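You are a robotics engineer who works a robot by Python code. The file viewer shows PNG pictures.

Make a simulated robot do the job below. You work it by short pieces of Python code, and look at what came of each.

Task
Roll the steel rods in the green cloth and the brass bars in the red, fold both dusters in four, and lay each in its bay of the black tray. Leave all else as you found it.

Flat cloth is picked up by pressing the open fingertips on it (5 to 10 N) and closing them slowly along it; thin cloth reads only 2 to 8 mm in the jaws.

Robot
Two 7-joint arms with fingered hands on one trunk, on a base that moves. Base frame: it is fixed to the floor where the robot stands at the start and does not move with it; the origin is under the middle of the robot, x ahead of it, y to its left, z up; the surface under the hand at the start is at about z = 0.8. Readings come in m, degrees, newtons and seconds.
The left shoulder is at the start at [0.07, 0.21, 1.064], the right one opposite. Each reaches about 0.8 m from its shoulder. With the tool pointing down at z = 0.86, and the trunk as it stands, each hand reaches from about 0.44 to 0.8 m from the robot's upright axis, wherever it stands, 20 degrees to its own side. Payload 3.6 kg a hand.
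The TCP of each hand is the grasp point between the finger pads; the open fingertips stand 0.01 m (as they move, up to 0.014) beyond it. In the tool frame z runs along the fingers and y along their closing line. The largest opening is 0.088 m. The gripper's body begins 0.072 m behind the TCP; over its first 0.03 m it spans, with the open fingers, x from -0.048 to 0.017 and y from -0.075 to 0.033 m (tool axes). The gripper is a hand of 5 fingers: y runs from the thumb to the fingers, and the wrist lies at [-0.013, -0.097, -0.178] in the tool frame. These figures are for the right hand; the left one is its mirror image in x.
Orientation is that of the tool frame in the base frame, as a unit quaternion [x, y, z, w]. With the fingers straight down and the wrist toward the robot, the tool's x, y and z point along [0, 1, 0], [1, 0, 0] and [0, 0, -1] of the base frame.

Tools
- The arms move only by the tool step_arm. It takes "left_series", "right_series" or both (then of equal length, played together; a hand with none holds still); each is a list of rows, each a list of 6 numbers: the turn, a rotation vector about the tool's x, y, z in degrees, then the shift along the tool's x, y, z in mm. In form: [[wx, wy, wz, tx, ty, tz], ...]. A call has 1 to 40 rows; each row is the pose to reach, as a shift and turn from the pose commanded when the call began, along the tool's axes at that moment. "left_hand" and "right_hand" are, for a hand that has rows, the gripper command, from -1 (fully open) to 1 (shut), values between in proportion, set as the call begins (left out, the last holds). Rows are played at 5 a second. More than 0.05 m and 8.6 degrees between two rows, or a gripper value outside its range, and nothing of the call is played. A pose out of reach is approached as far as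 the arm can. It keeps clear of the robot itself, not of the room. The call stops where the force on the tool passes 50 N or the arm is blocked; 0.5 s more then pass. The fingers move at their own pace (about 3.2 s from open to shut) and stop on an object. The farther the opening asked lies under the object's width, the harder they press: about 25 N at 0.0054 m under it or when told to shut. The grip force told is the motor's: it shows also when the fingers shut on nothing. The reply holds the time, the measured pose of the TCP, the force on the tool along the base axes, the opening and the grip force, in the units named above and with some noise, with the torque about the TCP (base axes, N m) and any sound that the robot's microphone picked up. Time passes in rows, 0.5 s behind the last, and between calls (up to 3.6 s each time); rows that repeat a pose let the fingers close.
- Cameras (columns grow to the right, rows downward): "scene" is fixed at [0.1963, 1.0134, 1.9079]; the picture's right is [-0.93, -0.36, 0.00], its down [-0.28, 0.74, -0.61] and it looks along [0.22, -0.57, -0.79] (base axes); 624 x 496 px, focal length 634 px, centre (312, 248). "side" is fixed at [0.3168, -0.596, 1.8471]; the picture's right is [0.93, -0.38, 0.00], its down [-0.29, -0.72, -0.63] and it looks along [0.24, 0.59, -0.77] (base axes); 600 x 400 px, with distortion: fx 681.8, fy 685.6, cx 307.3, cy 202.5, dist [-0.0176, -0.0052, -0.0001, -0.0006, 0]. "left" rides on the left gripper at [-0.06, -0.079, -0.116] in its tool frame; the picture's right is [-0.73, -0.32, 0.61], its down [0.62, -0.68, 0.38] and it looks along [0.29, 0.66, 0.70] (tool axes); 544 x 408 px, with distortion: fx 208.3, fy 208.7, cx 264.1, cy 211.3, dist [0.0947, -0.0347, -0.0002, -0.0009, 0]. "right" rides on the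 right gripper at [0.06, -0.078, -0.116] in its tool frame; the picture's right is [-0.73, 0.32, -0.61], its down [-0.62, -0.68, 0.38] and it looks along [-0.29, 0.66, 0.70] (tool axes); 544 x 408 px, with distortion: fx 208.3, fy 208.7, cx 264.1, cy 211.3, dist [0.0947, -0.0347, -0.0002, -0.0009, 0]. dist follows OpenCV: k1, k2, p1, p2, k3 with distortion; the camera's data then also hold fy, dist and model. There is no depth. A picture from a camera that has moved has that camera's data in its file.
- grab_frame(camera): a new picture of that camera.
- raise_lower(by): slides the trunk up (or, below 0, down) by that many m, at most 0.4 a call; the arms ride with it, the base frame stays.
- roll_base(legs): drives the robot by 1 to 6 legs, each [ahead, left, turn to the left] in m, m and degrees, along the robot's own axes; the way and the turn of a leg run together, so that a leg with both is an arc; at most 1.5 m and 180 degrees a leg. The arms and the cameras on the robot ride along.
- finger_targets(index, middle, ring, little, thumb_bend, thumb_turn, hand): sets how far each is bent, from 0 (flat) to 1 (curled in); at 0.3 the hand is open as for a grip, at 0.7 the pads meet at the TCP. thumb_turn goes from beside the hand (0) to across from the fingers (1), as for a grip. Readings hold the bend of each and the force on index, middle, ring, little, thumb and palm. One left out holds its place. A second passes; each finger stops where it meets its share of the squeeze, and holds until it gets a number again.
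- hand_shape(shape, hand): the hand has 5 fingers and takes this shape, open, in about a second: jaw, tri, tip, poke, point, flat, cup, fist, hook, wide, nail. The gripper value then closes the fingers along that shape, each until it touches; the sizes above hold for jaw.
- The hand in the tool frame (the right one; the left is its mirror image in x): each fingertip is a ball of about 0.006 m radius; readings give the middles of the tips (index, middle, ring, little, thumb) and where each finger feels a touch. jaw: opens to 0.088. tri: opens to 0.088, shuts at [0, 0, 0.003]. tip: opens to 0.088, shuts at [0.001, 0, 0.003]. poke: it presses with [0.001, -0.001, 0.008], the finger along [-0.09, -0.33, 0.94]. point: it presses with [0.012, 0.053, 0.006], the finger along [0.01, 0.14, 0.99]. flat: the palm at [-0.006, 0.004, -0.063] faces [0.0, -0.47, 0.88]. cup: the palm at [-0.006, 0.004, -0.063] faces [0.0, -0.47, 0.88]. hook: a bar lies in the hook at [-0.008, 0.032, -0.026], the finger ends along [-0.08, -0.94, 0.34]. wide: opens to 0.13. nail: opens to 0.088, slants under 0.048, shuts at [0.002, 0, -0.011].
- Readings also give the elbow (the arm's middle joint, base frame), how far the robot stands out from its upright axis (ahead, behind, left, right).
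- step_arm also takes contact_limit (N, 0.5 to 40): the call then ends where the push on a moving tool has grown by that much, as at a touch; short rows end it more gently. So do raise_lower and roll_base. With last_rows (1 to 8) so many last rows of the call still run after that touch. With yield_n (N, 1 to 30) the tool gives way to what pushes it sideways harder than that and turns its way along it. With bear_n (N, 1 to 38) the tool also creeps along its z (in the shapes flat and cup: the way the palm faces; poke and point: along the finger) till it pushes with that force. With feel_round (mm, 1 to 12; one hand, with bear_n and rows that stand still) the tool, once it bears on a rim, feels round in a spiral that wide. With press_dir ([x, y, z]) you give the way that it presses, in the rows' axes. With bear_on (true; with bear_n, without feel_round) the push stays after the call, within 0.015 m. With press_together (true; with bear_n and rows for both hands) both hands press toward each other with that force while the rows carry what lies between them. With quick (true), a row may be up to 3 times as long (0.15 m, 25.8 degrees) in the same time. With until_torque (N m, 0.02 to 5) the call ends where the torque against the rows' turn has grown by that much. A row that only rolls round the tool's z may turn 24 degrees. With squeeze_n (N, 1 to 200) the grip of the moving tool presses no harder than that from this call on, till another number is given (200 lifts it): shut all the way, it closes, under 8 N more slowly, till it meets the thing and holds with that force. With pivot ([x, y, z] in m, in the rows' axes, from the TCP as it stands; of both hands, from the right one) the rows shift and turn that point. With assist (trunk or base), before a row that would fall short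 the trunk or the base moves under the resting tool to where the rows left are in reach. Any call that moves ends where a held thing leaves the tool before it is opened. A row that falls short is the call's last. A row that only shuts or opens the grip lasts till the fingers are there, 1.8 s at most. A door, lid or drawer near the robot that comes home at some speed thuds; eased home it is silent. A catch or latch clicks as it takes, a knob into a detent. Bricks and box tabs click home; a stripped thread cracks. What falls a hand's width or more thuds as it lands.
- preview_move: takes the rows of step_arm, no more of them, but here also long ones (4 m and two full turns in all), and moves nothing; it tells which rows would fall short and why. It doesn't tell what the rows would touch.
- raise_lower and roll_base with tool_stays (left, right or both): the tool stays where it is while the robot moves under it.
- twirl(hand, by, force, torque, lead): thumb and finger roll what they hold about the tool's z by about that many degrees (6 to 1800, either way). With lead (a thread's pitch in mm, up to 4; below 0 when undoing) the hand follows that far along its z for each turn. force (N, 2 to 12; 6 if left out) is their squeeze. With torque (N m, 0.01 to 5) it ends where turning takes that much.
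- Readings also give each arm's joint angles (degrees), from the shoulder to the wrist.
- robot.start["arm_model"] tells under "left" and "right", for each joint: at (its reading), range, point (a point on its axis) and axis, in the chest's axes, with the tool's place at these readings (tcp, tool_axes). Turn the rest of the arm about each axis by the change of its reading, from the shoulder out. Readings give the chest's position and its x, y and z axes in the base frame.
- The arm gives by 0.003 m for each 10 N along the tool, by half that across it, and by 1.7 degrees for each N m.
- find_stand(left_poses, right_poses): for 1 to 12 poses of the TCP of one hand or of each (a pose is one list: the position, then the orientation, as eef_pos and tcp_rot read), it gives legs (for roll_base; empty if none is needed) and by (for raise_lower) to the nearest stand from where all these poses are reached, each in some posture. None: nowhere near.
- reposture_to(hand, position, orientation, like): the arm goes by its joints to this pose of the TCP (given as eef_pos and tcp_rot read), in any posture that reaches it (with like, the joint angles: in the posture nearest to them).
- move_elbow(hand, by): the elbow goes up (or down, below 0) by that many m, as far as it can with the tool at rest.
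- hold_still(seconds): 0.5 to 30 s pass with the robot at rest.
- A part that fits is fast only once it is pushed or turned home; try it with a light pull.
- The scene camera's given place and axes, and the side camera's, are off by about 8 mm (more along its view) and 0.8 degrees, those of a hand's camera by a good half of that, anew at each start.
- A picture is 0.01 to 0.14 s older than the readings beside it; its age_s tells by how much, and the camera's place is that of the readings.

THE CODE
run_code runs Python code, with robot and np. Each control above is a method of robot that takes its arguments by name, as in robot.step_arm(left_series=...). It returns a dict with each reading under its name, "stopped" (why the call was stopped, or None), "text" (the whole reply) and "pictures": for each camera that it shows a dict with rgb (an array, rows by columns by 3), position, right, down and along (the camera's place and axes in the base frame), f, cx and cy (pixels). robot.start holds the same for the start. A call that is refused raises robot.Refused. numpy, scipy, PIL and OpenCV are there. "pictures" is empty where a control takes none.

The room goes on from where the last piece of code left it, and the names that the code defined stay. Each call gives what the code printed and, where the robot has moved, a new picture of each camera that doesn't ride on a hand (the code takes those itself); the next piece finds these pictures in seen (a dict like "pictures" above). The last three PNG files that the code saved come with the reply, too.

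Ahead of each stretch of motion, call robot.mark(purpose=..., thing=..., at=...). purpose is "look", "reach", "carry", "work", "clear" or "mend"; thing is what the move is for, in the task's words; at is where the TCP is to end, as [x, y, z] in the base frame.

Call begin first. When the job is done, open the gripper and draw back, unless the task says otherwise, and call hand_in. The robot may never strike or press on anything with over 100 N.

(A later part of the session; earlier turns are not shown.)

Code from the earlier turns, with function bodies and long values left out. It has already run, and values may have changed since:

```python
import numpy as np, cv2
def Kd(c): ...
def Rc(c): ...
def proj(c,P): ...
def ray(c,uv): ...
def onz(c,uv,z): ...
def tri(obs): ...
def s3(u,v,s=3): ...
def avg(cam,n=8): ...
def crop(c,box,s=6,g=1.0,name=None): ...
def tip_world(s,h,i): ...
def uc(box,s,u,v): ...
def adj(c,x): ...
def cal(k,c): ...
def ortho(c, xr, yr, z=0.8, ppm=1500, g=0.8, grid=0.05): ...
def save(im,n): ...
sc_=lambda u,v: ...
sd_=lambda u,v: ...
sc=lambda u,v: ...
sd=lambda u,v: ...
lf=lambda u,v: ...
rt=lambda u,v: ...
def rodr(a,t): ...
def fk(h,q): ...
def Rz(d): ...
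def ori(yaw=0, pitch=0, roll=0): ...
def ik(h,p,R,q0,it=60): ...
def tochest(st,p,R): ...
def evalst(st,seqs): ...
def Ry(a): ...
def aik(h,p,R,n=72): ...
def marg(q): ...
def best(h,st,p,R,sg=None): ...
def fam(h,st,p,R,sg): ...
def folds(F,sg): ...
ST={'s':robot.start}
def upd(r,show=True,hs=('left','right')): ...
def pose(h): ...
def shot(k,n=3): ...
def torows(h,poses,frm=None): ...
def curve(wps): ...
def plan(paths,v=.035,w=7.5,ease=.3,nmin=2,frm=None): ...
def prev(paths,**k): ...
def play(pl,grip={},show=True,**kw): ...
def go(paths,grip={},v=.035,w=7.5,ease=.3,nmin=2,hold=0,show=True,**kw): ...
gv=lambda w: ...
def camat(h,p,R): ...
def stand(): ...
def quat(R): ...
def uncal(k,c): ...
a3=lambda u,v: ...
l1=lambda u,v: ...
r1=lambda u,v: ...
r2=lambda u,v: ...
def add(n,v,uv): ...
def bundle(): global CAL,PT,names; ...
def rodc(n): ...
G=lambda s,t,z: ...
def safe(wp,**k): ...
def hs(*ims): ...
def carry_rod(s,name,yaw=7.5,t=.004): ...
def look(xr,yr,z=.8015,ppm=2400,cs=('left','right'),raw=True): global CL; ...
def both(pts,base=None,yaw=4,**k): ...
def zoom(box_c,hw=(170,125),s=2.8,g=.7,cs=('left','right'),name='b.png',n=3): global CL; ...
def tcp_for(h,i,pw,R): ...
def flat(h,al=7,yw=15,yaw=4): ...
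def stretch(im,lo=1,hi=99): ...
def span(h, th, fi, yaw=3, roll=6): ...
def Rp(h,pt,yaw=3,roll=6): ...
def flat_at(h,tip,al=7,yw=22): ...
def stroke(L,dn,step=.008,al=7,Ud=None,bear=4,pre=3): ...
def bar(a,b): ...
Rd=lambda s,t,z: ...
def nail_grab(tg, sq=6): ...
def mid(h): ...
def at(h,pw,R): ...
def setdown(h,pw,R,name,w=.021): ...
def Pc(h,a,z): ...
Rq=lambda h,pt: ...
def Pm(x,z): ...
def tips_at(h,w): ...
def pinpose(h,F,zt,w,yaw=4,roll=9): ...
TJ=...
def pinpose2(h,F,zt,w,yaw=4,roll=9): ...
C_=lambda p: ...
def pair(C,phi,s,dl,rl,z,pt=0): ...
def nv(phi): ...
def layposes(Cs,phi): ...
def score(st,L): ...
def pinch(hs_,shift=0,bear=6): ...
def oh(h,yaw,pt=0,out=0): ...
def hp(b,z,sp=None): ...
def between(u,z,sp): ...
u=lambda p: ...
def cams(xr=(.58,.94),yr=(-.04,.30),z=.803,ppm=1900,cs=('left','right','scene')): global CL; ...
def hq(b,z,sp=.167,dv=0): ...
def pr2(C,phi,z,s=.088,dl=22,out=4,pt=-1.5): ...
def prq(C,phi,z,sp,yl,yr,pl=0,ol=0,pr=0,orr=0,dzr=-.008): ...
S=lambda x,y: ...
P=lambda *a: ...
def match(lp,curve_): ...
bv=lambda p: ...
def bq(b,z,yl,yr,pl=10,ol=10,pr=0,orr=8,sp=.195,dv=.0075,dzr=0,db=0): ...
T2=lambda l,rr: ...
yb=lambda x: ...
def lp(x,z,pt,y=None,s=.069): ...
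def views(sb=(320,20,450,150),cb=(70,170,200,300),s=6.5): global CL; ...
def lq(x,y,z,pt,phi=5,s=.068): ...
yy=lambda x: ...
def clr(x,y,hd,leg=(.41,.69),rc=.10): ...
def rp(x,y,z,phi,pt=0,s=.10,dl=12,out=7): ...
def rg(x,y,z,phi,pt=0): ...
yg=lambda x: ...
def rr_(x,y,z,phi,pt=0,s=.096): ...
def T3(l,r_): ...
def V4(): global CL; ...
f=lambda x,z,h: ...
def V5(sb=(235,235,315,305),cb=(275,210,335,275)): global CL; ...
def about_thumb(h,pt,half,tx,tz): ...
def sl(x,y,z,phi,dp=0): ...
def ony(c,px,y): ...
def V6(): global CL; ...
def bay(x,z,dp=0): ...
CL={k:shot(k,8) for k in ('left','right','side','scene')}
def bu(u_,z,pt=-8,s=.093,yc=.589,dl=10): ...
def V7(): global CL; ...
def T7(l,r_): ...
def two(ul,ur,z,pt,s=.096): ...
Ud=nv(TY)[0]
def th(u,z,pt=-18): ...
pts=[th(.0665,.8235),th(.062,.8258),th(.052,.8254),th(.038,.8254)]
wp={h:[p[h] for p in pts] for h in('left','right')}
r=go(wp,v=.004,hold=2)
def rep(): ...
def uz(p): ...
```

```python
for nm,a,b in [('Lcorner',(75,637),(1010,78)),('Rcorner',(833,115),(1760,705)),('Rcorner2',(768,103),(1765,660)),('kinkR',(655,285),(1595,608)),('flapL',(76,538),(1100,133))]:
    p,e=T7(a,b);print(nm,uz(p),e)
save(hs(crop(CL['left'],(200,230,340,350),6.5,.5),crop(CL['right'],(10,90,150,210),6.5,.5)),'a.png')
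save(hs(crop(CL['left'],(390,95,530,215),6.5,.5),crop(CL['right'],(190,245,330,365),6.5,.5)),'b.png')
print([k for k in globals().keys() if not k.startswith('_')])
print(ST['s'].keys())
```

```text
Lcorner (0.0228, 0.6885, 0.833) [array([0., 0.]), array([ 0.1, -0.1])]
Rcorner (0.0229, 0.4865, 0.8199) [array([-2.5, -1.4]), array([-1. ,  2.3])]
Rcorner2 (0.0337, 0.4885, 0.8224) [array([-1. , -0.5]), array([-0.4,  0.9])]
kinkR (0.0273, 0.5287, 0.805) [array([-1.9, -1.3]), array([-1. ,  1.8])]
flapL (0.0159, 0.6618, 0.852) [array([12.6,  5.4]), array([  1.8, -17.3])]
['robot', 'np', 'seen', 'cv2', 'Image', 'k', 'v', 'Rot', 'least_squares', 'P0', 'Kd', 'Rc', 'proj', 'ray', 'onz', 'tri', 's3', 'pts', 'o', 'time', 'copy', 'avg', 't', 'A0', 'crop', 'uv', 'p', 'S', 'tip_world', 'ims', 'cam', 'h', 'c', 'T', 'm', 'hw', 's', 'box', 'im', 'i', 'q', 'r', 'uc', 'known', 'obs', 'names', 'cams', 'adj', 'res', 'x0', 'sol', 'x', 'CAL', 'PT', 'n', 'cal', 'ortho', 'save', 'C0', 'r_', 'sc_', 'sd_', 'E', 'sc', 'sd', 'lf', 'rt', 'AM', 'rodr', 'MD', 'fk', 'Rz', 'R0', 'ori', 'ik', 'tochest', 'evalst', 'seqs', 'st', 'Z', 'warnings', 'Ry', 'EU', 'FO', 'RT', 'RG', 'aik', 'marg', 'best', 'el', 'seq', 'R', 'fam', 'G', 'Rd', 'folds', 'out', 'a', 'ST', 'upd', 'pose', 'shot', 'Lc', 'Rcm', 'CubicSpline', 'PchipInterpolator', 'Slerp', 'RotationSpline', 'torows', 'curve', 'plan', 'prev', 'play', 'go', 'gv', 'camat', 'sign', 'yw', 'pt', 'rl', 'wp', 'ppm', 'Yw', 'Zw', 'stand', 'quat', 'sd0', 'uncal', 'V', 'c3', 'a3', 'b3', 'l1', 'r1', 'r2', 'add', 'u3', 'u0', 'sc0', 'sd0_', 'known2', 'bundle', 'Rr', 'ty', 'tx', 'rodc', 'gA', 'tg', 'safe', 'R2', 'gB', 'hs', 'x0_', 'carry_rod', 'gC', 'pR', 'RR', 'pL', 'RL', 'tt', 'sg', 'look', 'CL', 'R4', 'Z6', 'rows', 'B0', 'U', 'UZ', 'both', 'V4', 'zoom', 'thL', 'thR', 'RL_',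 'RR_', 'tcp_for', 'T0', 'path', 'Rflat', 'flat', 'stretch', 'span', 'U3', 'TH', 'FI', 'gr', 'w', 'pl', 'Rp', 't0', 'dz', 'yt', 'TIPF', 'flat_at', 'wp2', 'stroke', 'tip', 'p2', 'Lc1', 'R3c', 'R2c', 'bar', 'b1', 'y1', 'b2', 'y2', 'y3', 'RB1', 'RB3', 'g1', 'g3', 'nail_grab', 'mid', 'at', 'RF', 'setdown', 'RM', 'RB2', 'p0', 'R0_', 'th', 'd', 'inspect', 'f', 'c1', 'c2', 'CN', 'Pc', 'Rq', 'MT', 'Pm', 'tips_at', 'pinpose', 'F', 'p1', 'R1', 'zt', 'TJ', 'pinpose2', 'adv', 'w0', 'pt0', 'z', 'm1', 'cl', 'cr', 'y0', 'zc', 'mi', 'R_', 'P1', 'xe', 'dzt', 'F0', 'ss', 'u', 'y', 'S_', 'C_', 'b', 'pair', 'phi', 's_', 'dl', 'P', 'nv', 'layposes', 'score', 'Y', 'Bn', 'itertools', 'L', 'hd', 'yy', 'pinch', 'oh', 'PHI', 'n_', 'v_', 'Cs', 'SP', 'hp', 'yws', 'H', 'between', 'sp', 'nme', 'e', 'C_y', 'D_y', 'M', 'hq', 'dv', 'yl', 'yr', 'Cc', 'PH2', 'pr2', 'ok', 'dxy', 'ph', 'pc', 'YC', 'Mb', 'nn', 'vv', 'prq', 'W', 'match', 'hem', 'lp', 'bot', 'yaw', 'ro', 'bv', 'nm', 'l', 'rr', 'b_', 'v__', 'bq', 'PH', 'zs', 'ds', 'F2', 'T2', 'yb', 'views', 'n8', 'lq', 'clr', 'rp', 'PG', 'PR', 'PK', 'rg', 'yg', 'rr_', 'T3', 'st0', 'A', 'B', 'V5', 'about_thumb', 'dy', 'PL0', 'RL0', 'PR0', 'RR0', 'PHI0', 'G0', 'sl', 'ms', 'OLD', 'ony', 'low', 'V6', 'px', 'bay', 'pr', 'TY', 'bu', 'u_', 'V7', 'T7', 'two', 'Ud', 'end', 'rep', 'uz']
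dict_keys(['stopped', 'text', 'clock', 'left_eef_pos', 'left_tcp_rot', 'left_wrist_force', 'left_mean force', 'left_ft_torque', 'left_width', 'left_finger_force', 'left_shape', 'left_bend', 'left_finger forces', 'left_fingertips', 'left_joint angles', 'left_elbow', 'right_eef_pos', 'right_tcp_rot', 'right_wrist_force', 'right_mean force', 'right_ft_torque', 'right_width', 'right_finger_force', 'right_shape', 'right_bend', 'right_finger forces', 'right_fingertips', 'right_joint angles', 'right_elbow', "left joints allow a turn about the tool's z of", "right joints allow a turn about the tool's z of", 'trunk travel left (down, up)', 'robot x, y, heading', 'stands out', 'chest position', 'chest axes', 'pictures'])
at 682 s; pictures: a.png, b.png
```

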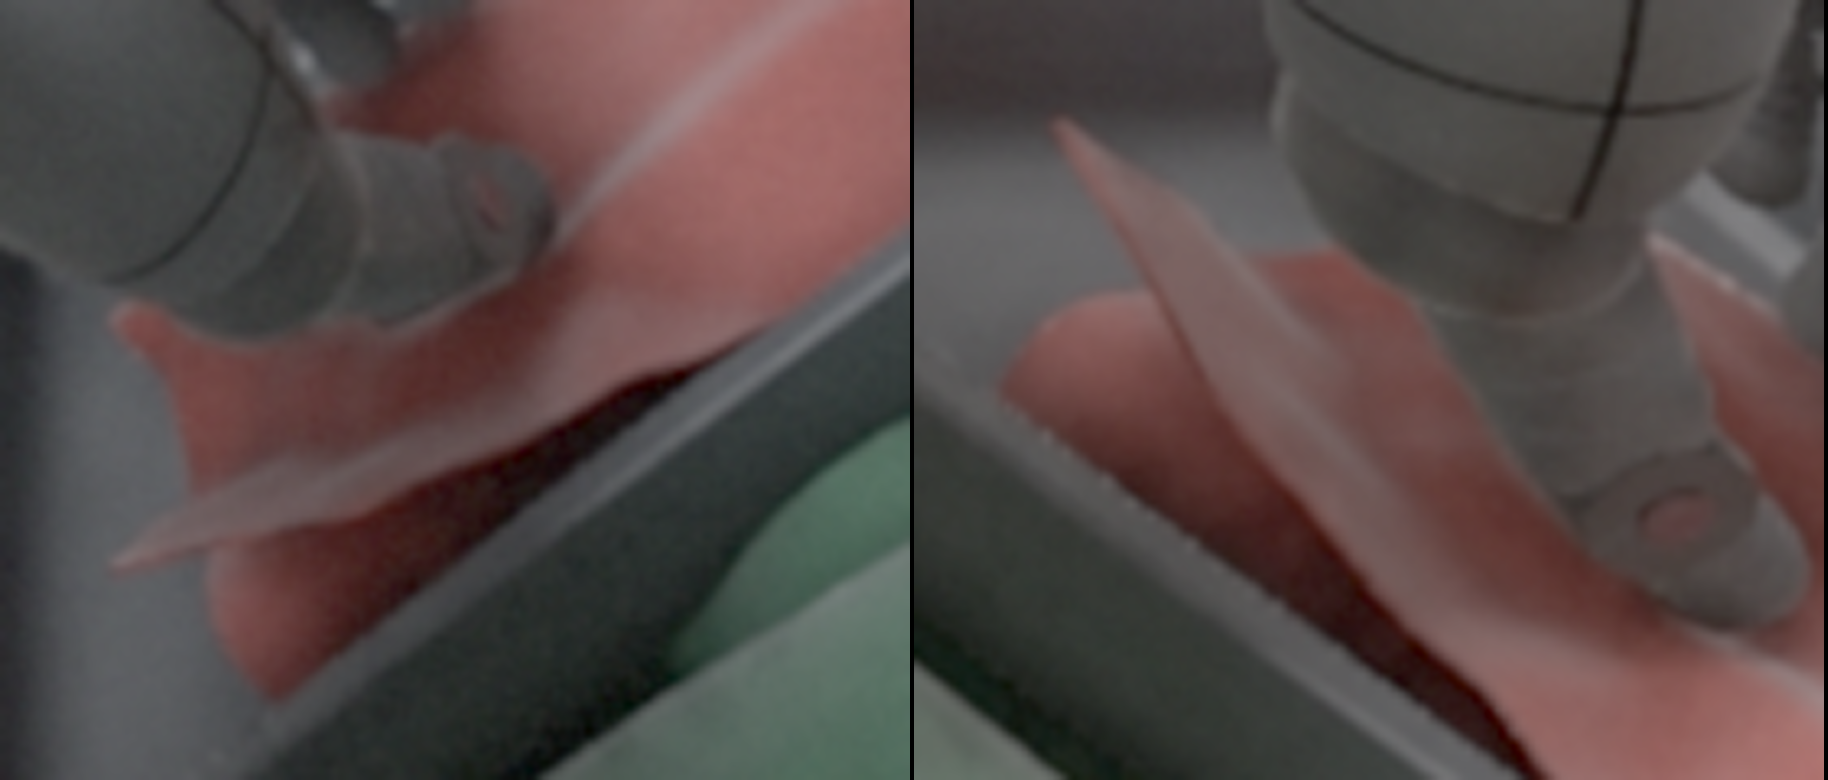

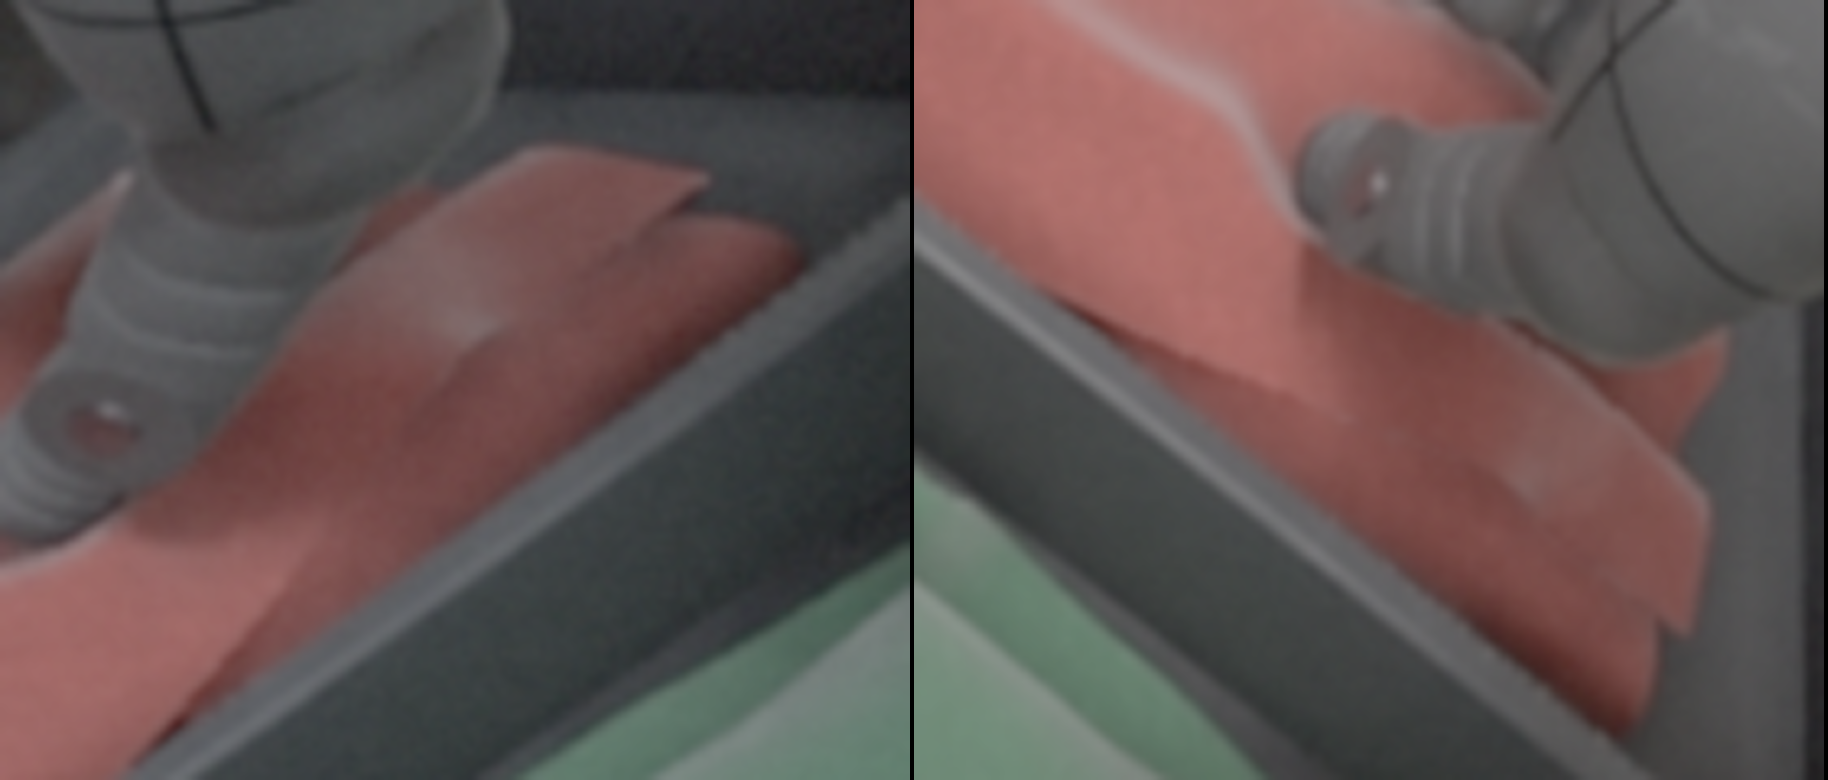

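```python
print(ST['s']['stands out'],ST['s']['robot x, y, heading'])
pts=[th(.044,.8246),th(.056,.8246),th(.063,.8240),th(.069,.8212)]
wp={h:[p[h] for p in pts] for h in('left','right')}
print(safe(wp,v=.004))
robot.mark(purpose='mend',thing='red cloth',at=[float(x) for x in pts[-1]['right'][0]])
r=go(wp,v=.004,hold=2)
rep()
V7()
save(hs(ortho(CL['left'],(.78,.95),(.45,.73),z=.822,ppm=3300,grid=.02),ortho(CL['scene'],(.78,.95),(.45,.73),z=.815,ppm=3300,grid=.02)),'a.png')
```

```text
[0.74, 0.27, 0.42, 0.31] [0.233, 0.3161, 17.9]
True
t 685.7 stopped: None
  left [0.8931 0.6469 0.8285] ypr [ -2.4 -18.   -7.4] F [-1.1, -0.4, 3.2] w 0.0174 g 0.0 [0.0, 0.0, 0.1, 0.0, 0.0, 0.0] q [73.1, 26.1, -87.8, 57.1, 70.2, -22.2, 20.1]
  right [0.9018 0.5469 0.8283] ypr [ 13.1 -18.1   7.5] F [-2.2, -1.3, 1.4] w 0.0196 g 0.1 [0.1, 0.1, 0.1, 0.1, 0.0, 0.1] q [64.5, 6.7, -74.2, 60.3, 13.3, -54.9, 74.0]
left [(0.097, 0.8309), (0.1005, 0.8299), (0.0696, 0.821)] None None
right [(0.0966, 0.8311), (0.0989, 0.829), (0.0682, 0.8217)] None None
at 686 s; pictures: scene, side, b.png, a.png
```

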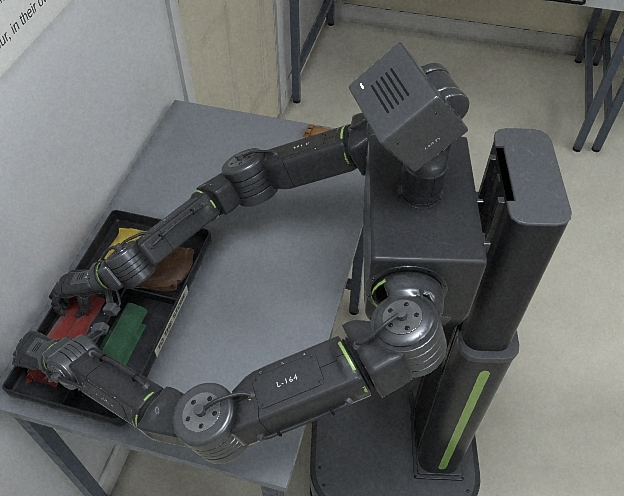

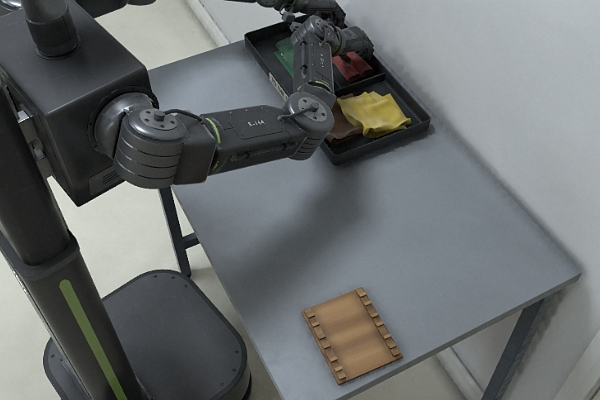

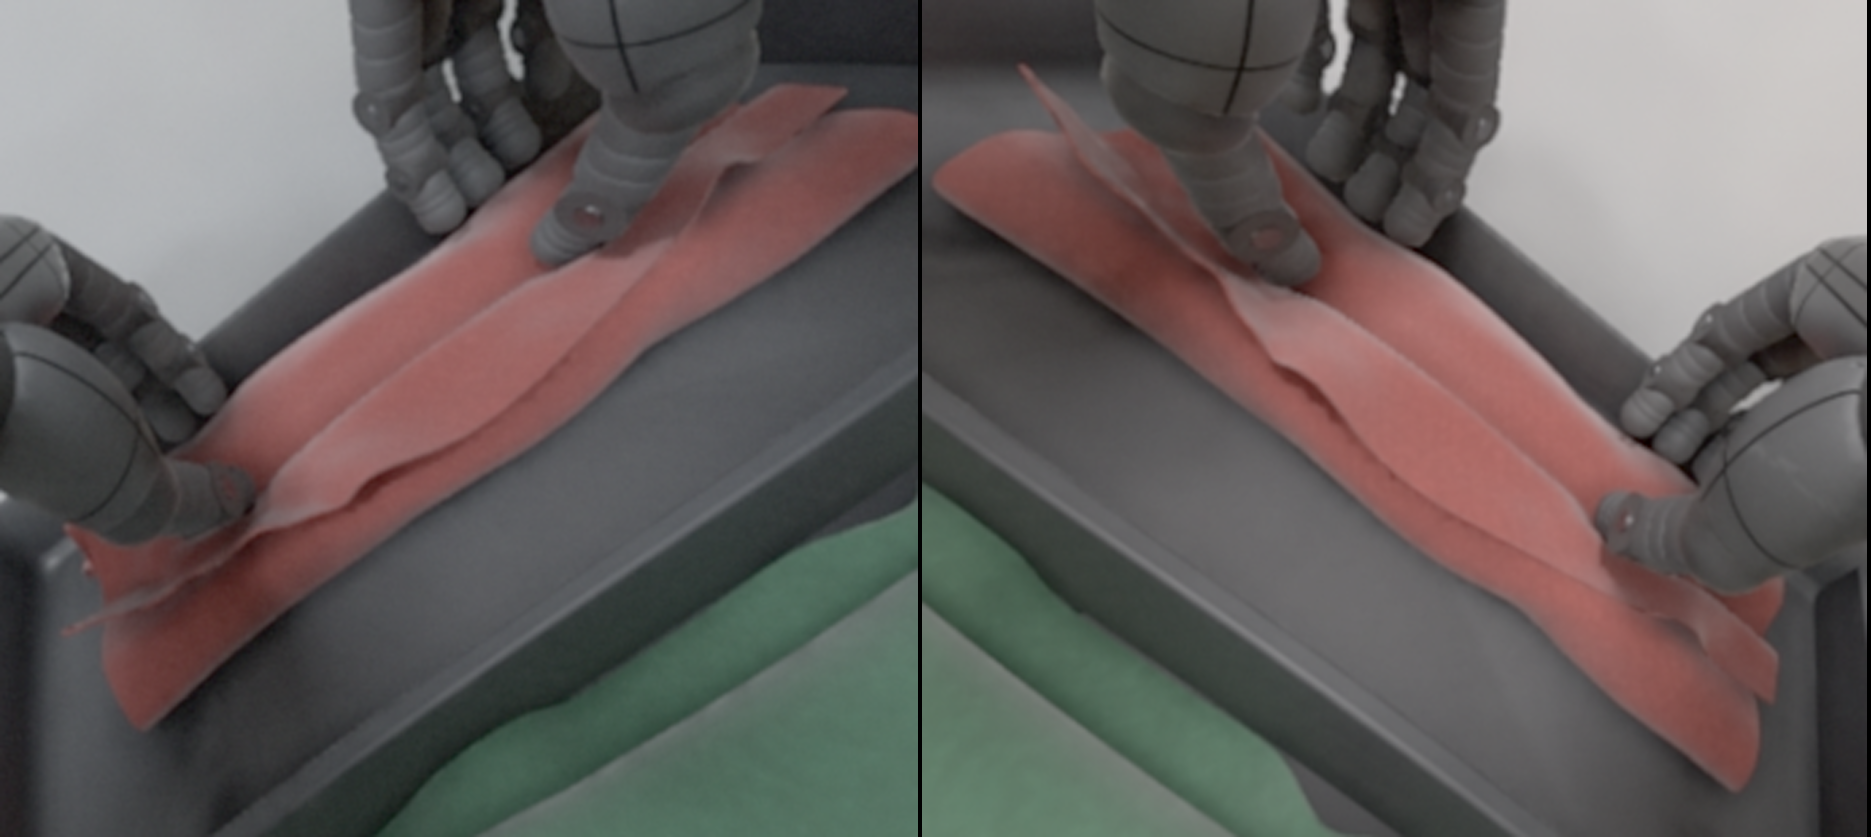

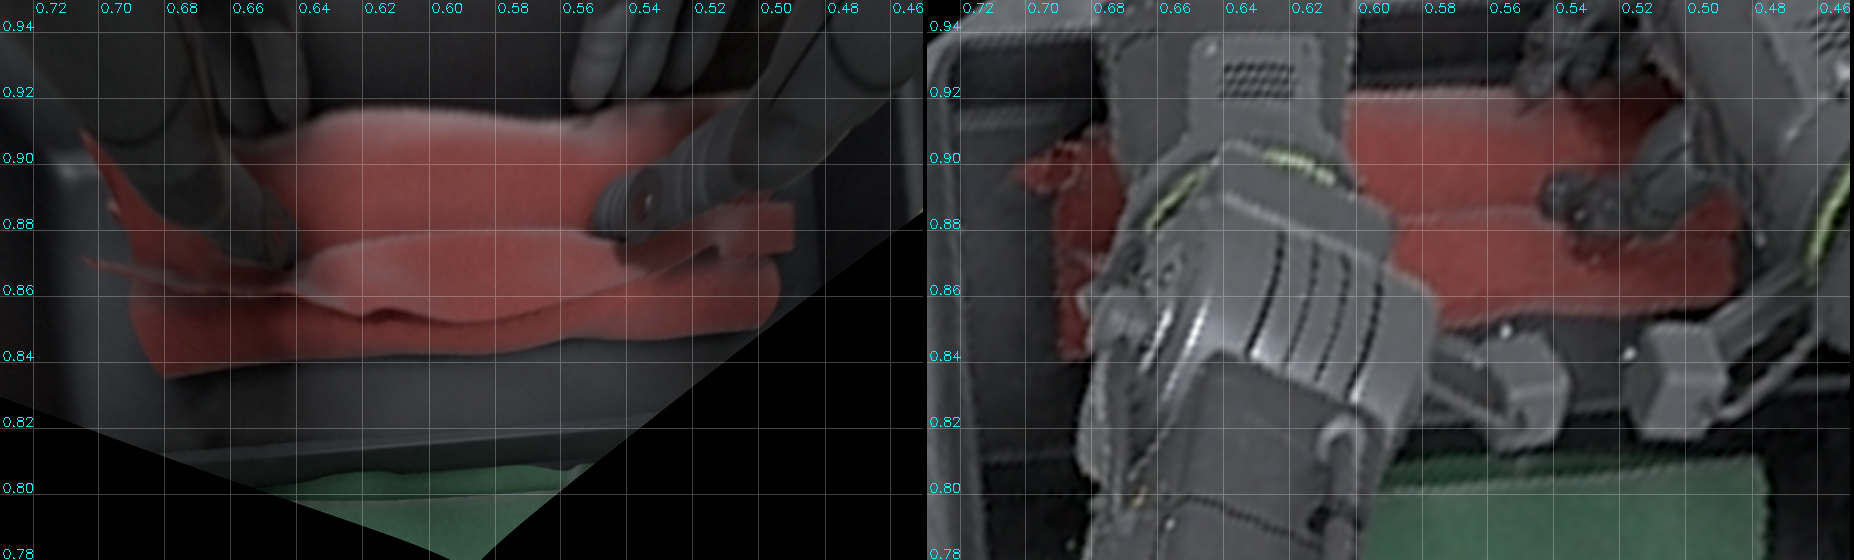

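```python
for nm,a,b in [('Lcorner',(65,633),(1020,65)),('Rcorner',(846,92),(1773,700)),('k1',(350,503),(1275,362)),('k2',(262,528),(1215,272)),('k3',(655,268),(1600,585)),('k4',(720,170),(1650,608)),('k5',(572,357),(1455,522)),('rearL',(147,727),(938,185)),('rearR',(640,350),(1520,605)),('rearRend',(917,135),(1738,790))]:
    p,e=T7(a,b);print(nm,uz(p),e)
print(TJ)
for h in('left','right'): print(np.round(ST['s'][h+'_fingertips'],4),ST['s'][h+'_bend'])
```

```text
Lcorner (0.0565, 0.6951, 0.8303) [array([-0.3, -0.5]), array([-0.5,  0.5])]
Rcorner (0.0485, 0.4928, 0.8247) [array([-2.3, -1.4]), array([-1. ,  2.2])]
k1 (0.0427, 0.6199, 0.8211) [array([-0.9, -1. ]), array([-1.1,  1.1])]
k2 (0.0462, 0.6391, 0.8277) [array([-0.6, -0.8]), array([-0.9,  0.8])]
k3 (0.0491, 0.538, 0.8173) [array([-2.7, -2.2]), array([-1.8,  2.7])]
k4 (0.0315, 0.5353, 0.8441) [array([0.5, 0.3]), array([ 0.2, -0.5])]
k5 (0.0274, 0.571, 0.8348) [array([-1. , -0.8]), array([-0.7,  1. ])]
rearL (0.0426, 0.6925, 0.8042) [array([-0.8, -1.4]), array([-1.7,  1.1])]
rearR (0.0457, 0.5482, 0.8013) [array([-1.4, -1. ]), array([-0.8,  1.4])]
rearRend (0.0379, 0.4885, 0.8118) [array([1.6, 0.6]), array([ 0.3, -1.5])]
{'left': <function <lambda> at 0x7fa1a1ff4400>, 'right': <function <lambda> at 0x7fa1a204c360>}
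[[-0.0051  0.015   0.003 ]
 [ 0.0087  0.0163  0.0027]
 [ 0.0226  0.0151 -0.001 ]
 [ 0.0364  0.0164 -0.0101]
 [-0.0003 -0.015   0.0031]] [0.62, 0.61, 0.62, 0.62, 0.63, 1.0]
[[ 0.0049  0.0152  0.0027]
 [-0.0089  0.015   0.003 ]
 [-0.0236  0.0158 -0.0004]
 [-0.036   0.0167 -0.0101]
 [-0.0004 -0.0156  0.0018]] [0.62, 0.62, 0.62, 0.62, 0.61, 1.0]
at 686 s; pictures: none, as the robot has not moved
```

```python
def tipsuz(pp,w):
    out={}
    for h in pp:
        p,R=pp[h];m=1 if h=='right' else -1
        T=[[.005*m,.006+w/2,.003],[-.009*m,.006+w/2,.003],[-.023*m,.006+w/2,0],[-.036*m,.007+w/2,-.010],[0,-.006-w/2,.003]]
        out[h]=[uz(p+R@np.array(t)) for t in T]
    return out
for u_,pt in [(.06,8),(.07,8),(.06,12),(.07,12),(.06,16),(.07,16)]:
    pp=bu(u_,.826,pt,s=.10)
    r=robot.preview_move(**{h+'_series':torows(h,[pp[h]]) for h in pp})
    print(u_,pt,r['text'][:300])
    for h in pp:
        f=fam(h,stand(),pp[h][0],pp[h][1],-1)
        print('   ',h,str(f)[:200])
print(tipsuz(bu(.06,.826,12,s=.10),.03))
for px in [(362,235),(292,490),(365,150)]: print(onz(CL['scene'],px,.8))
for px in [(355,315),(270,492)]: print(onz(CL['scene'],px,0.0))
```

```text
0.06 8 every row is in reach
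left fingertips at the last pose, as now bent (base frame): [[0.884, 0.638, 0.82], [0.887, 0.651, 0.819], [0.887, 0.666, 0.82], [0.892, 0.679, 0.828], [0.855, 0.646, 0.824]]
right fingertips at the last pose, as now bent (base frame): [[0.893, 0.554, 0.821], [0.896, 0.541, 0.81
    left (20, array([ 74.,   6., -58.,  23.,  68., -59., -11.]), array([ 0.3676,  0.2191, -0.07  ]))
    right (20, array([ 80.,  -3., -93.,  34.,  70., -55.,  48.]), array([ 0.3676, -0.1654, -0.0543]))
0.07 8 every row is in reach
left fingertips at the last pose, as now bent (base frame): [[0.894, 0.638, 0.82], [0.896, 0.652, 0.819], [0.897, 0.667, 0.82], [0.902, 0.68, 0.828], [0.865, 0.646, 0.824]]
right fingertips at the last pose, as now bent (base frame): [[0.903, 0.555, 0.821], [0.906, 0.542, 0.819
    left (-99, None, None)
    right (15, array([ 80.,  -7., -92.,  24.,  73., -53.,  42.]), array([ 0.3631, -0.1417, -0.0544]))
0.06 12 every row is in reach
left fingertips at the last pose, as now bent (base frame): [[0.884, 0.638, 0.819], [0.886, 0.651, 0.818], [0.887, 0.666, 0.819], [0.892, 0.679, 0.827], [0.855, 0.646, 0.825]]
right fingertips at the last pose, as now bent (base frame): [[0.892, 0.554, 0.82], [0.896, 0.541, 0.8
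    left (-99, None, None)
    right (12, array([ 80., -11., -91.,  17.,  78., -56.,  35.]), array([ 0.3588, -0.1239, -0.0518]))
0.07 12 left hand would fall short: row 1 (row 1: the arm is stretched; short by 0.001 m and 6.0 degrees; no clear posture reaches the last pose from here; it does with the base 0.1 m ahead and 0.0 to the left; it does with the tool turned by [19.0, -23.0, -2.0] degrees about the base axes; with assist the 
    left (-99, None, None)
    right (-99, None, None)
0.06 16 left hand would fall short: row 1 (row 1: the arm is stretched; short by 0.004 m and 7.0 degrees; no clear posture reaches the last pose from here; it does with the base 0.1 m ahead and 0.0 to the left; it does with the tool turned by [18.0, -23.0, -3.0] degrees about the base axes; with assist the 
    left (-99, None, None)
    right (-99, None, None)
0.07 16 left hand would fall short: row 1 (row 1: the arm is stretched; short by 0.004 m and 10.0 degrees; no clear posture reaches the last pose from here; it does with the base 0.1 m ahead and 0.0 to the left; it does with the tool turned by [18.0, -23.0, -3.0] degrees about the base axes; with assist the
    left (-99, None, None)
    right (-99, None, None)
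{'left': [(0.0786, 0.6369, 0.8194), (0.081, 0.6507, 0.8177), (0.0841, 0.6649, 0.8189), (0.0896, 0.6786, 0.8268), (0.0392, 0.6462, 0.8274)], 'right': [(0.0786, 0.5557, 0.8194), (0.081, 0.5423, 0.8177), (0.0841, 0.5287, 0.8189), (0.0896, 0.5159, 0.8268), (0.0392, 0.539, 0.8274)]}
[[0.4154 0.1301 0.8   ]]
[[0.3583 0.7083 0.8   ]]
[[ 0.4917 -0.1372  0.8   ]]
[[ 0.4831 -0.1542  0.    ]]
[[0.5299 0.5129 0.    ]]
at 686 s; pictures: scene, side
```

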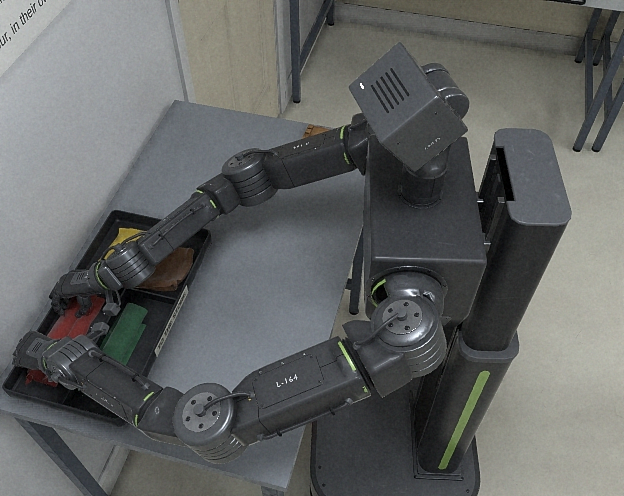

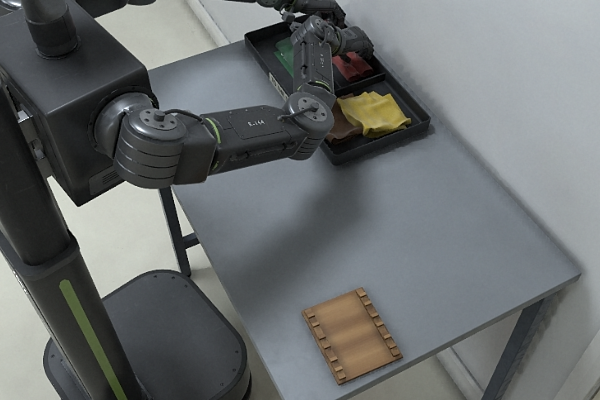

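```python
pts=[bu(.080,.840,-14,s=.10),bu(.064,.842,2,s=.10),bu(.058,.833,8,s=.10),bu(.058,.8235,8,s=.10)]
wp={h:[p[h] for p in pts] for h in('left','right')}
print(safe(wp,v=.007,w=4))
print(tipsuz(pts[-1],.034))
robot.mark(purpose='reach',thing='red cloth',at=[float(x) for x in pts[-1]['right'][0]])
r=go(wp,{'left':gv(.034),'right':gv(.034)},v=.007,w=4,hold=2,contact_limit=6)
rep()
V7()
```

```text
True
{'left': [(0.079, 0.6366, 0.818), (0.0814, 0.6505, 0.8163), (0.0843, 0.6646, 0.8175), (0.0891, 0.6785, 0.8256), (0.0352, 0.6461, 0.8237)], 'right': [(0.079, 0.556, 0.818), (0.0814, 0.5426, 0.8163), (0.0843, 0.5289, 0.8175), (0.0891, 0.516, 0.8256), (0.0352, 0.5384, 0.8237)]}
t 688.8 stopped: stopped in row 13 (right hand): the force on the tool changed by as much as was asked; the commanded pose now lies on the row's line, as far along as the tool got
  left [0.87   0.6434 0.8315] ypr [-6.1  8.1 -7.3] F [0.1, -0.1, 0.6] w 0.0344 g 0.0 [0.1, 0.0, 0.2, 0.0, 0.0, 0.0] q [79.0, 12.1, -84.2, 31.9, 90.8, -54.2, -4.8]
  right [0.879  0.5458 0.8321] ypr [16.2  8.   7.1] F [-1.7, -0.4, 3.5] w 0.0344 g 0.0 [0.1, 0.0, 0.0, 0.0, 0.0, 0.0] q [73.4, -1.5, -71.3, 39.8, 49.2, -63.1, 47.1]
left [(0.0809, 0.8262), (0.0841, 0.8227), (0.0356, 0.8324)] None None
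right [(0.0805, 0.8268), (0.0816, 0.8249), (0.0361, 0.8332)] None None
at 689 s; pictures: scene, side, a.png, b.png
```

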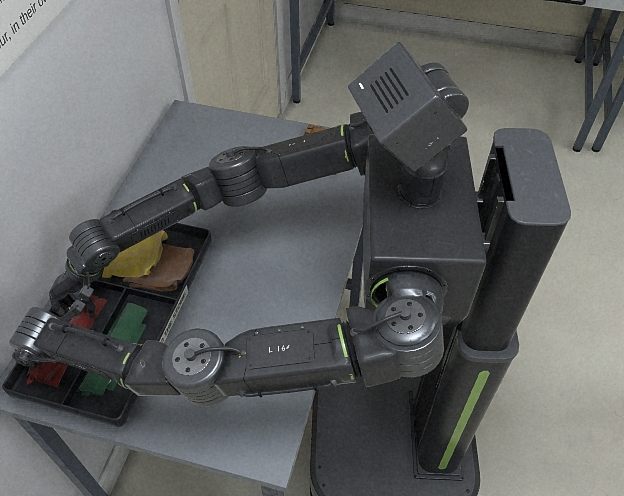

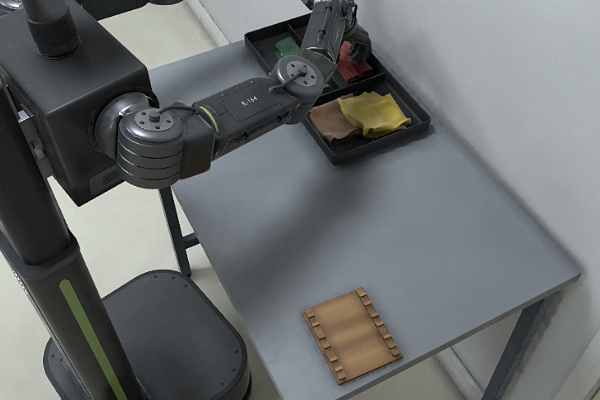

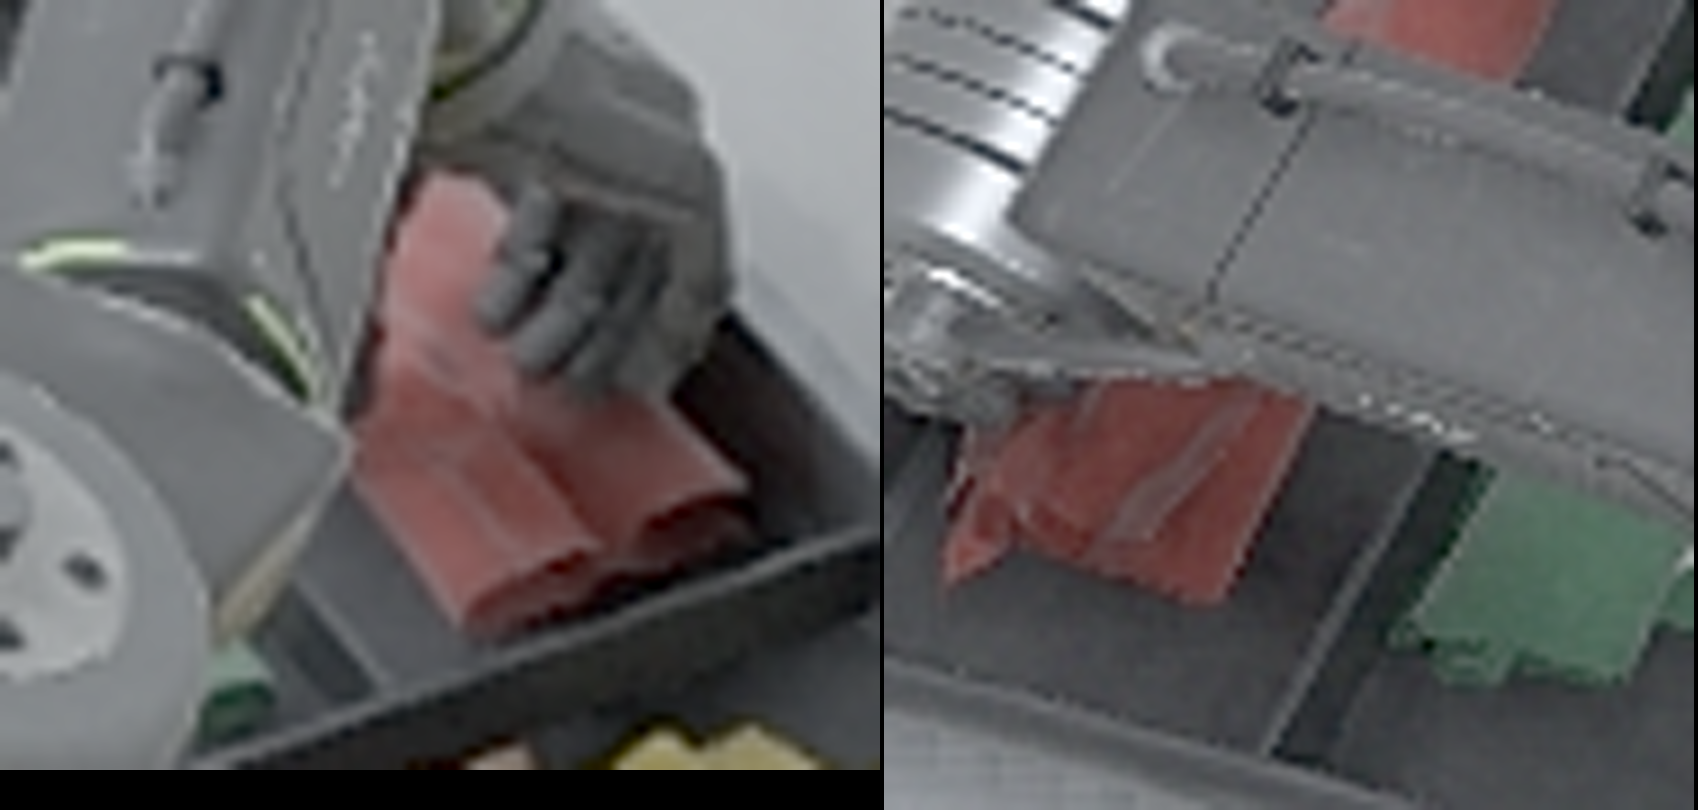

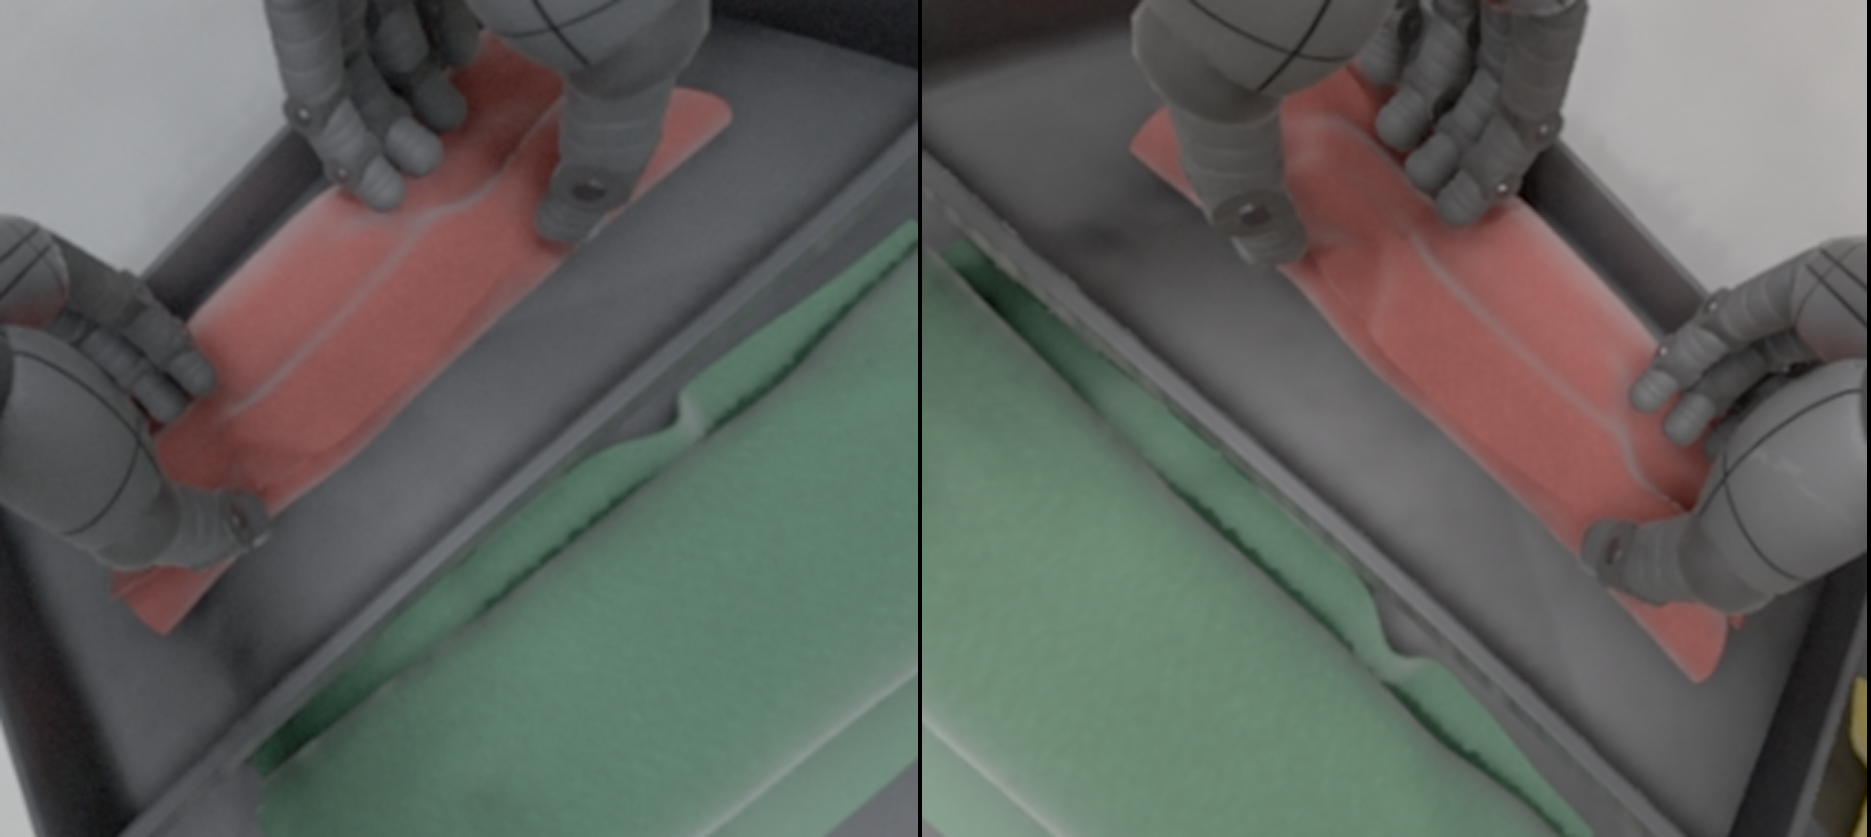

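```python
print(ST['s']['text'])
r=upd(robot.hold_still(seconds=0.6))
for h in('left','right'): print(h,r.get(h+'_mean force'),r[h+'_ft_torque'],r.get(h+'_touch'),[uz(tip_world(r,h,i)) for i in range(5)])
V7()
save(hs(ortho(CL['left'],(.78,.95),(.45,.73),z=.822,ppm=3300,grid=.02),ortho(CL['right'],(.78,.95),(.45,.73),z=.822,ppm=3300,grid=.02)),'b.png')
save(hs(crop(CL['side'],(335,50,380,90),20,.5),crop(CL['scene'],(22,355,67,395),20,.5)),'a.png')
```

```text
clock: 688.8
left_eef_pos: [0.87, 0.6434, 0.8315]
left_tcp_rot: [0.737, 0.669, -0.094, -0.01]
left_wrist_force: [0.1, -0.1, 0.6]
left_ft_torque: [0.02, -0.01, 0.01]
left_width: 0.0344
left_finger_force: 0.0
left_shape: jaw
left_bend: [0.54, 0.53, 0.55, 0.55, 0.55, 1.0]
left_finger forces: [0.1, 0.0, 0.2, 0.0, 0.0, 0.0]
left_fingertips: [[-0.0048, 0.0233, 0.0027], [0.0094, 0.0242, 0.0043], [0.0235, 0.0234, -0.0007], [0.0354, 0.0249, -0.0099], [0.0002, -0.0243, 0.0025]]
left_joint angles: [79.0, 12.1, -84.2, 31.9, 90.8, -54.2, -4.8]
left_elbow: [0.51, 0.665, 1.062]
right_eef_pos: [0.879, 0.5458, 0.8321]
right_tcp_rot: [0.601, 0.794, -0.019, -0.091]
right_wrist_force: [-1.7, -0.4, 3.5]
right_ft_torque: [0.0, -0.28, -0.06]
right_width: 0.0344
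right_finger_force: 0.0
right_shape: jaw
right_bend: [0.54, 0.56, 0.55, 0.54, 0.54, 1.0]
right_finger forces: [0.1, 0.0, 0.0, 0.0, 0.0, 0.0]
right_fingertips: [[0.0061, 0.0231, 0.0029], [-0.0092, 0.0216, 0.0031], [-0.0229, 0.0232, -0.0008], [-0.0351, 0.0252, -0.01], [-0.0008, -0.0239, 0.0022]]
right_joint angles: [73.4, -1.5, -71.3, 39.8, 49.2, -63.1, 47.1]
right_elbow: [0.635, 0.263, 1.039]
left joints allow a turn about the tool's z of: [0.0, -50.0]
right joints allow a turn about the tool's z of: [20.0, -40.0]
trunk travel left (down, up): [-0.654, 0.286]
robot x, y, heading: [0.233, 0.3161, 17.9]
stands out: [0.77, 0.27, 0.31, 0.27]
chest position: [0.2364, 0.3188, 1.1175]
chest axes: [[0.9518, 0.3067, -0.0034], [-0.3067, 0.9518, -0.0004], [0.0031, 0.0014, 1.0]]
stopped in row 13 (right hand): the force on the tool changed by as much as was asked; the commanded pose now lies on the row's line, as far along as the tool got
t 689.5 stopped: None
  left [0.8698 0.6437 0.8316] ypr [-6.1  8.1 -7.3] F [-0.2, -0.1, 0.2] w 0.035 g 0.1 [0.0, 0.0, 0.1, 0.0, 0.0, 0.2] q [79.0, 12.1, -84.2, 31.9, 90.7, -54.2, -4.7]
  right [0.8789 0.5455 0.8328] ypr [16.2  8.   7.1] F [-1.9, -0.1, 5.8] w 0.0342 g 0.1 [0.0, 0.0, 0.1, 0.1, 0.0, 0.0] q [73.4, -1.3, -71.3, 40.1, 49.2, -63.3, 47.1]
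left [-0.03, -0.01, 0.65] [0.0, -0.04, 0.02] None [(0.0807, 0.6362, 0.8263), (0.0844, 0.6495, 0.824), (0.0864, 0.6646, 0.8261), (0.0915, 0.6772, 0.8334), (0.0355, 0.6462, 0.8325)]
right [-1.72, -0.29, 5.1] [-0.08, -0.23, -0.06] None [(0.0804, 0.558, 0.8275), (0.0814, 0.544, 0.8248), (0.086, 0.5299, 0.8276), (0.0915, 0.5181, 0.8348), (0.036, 0.5383, 0.8339)]
at 690 s; pictures: scene, side, b.png, a.png
```

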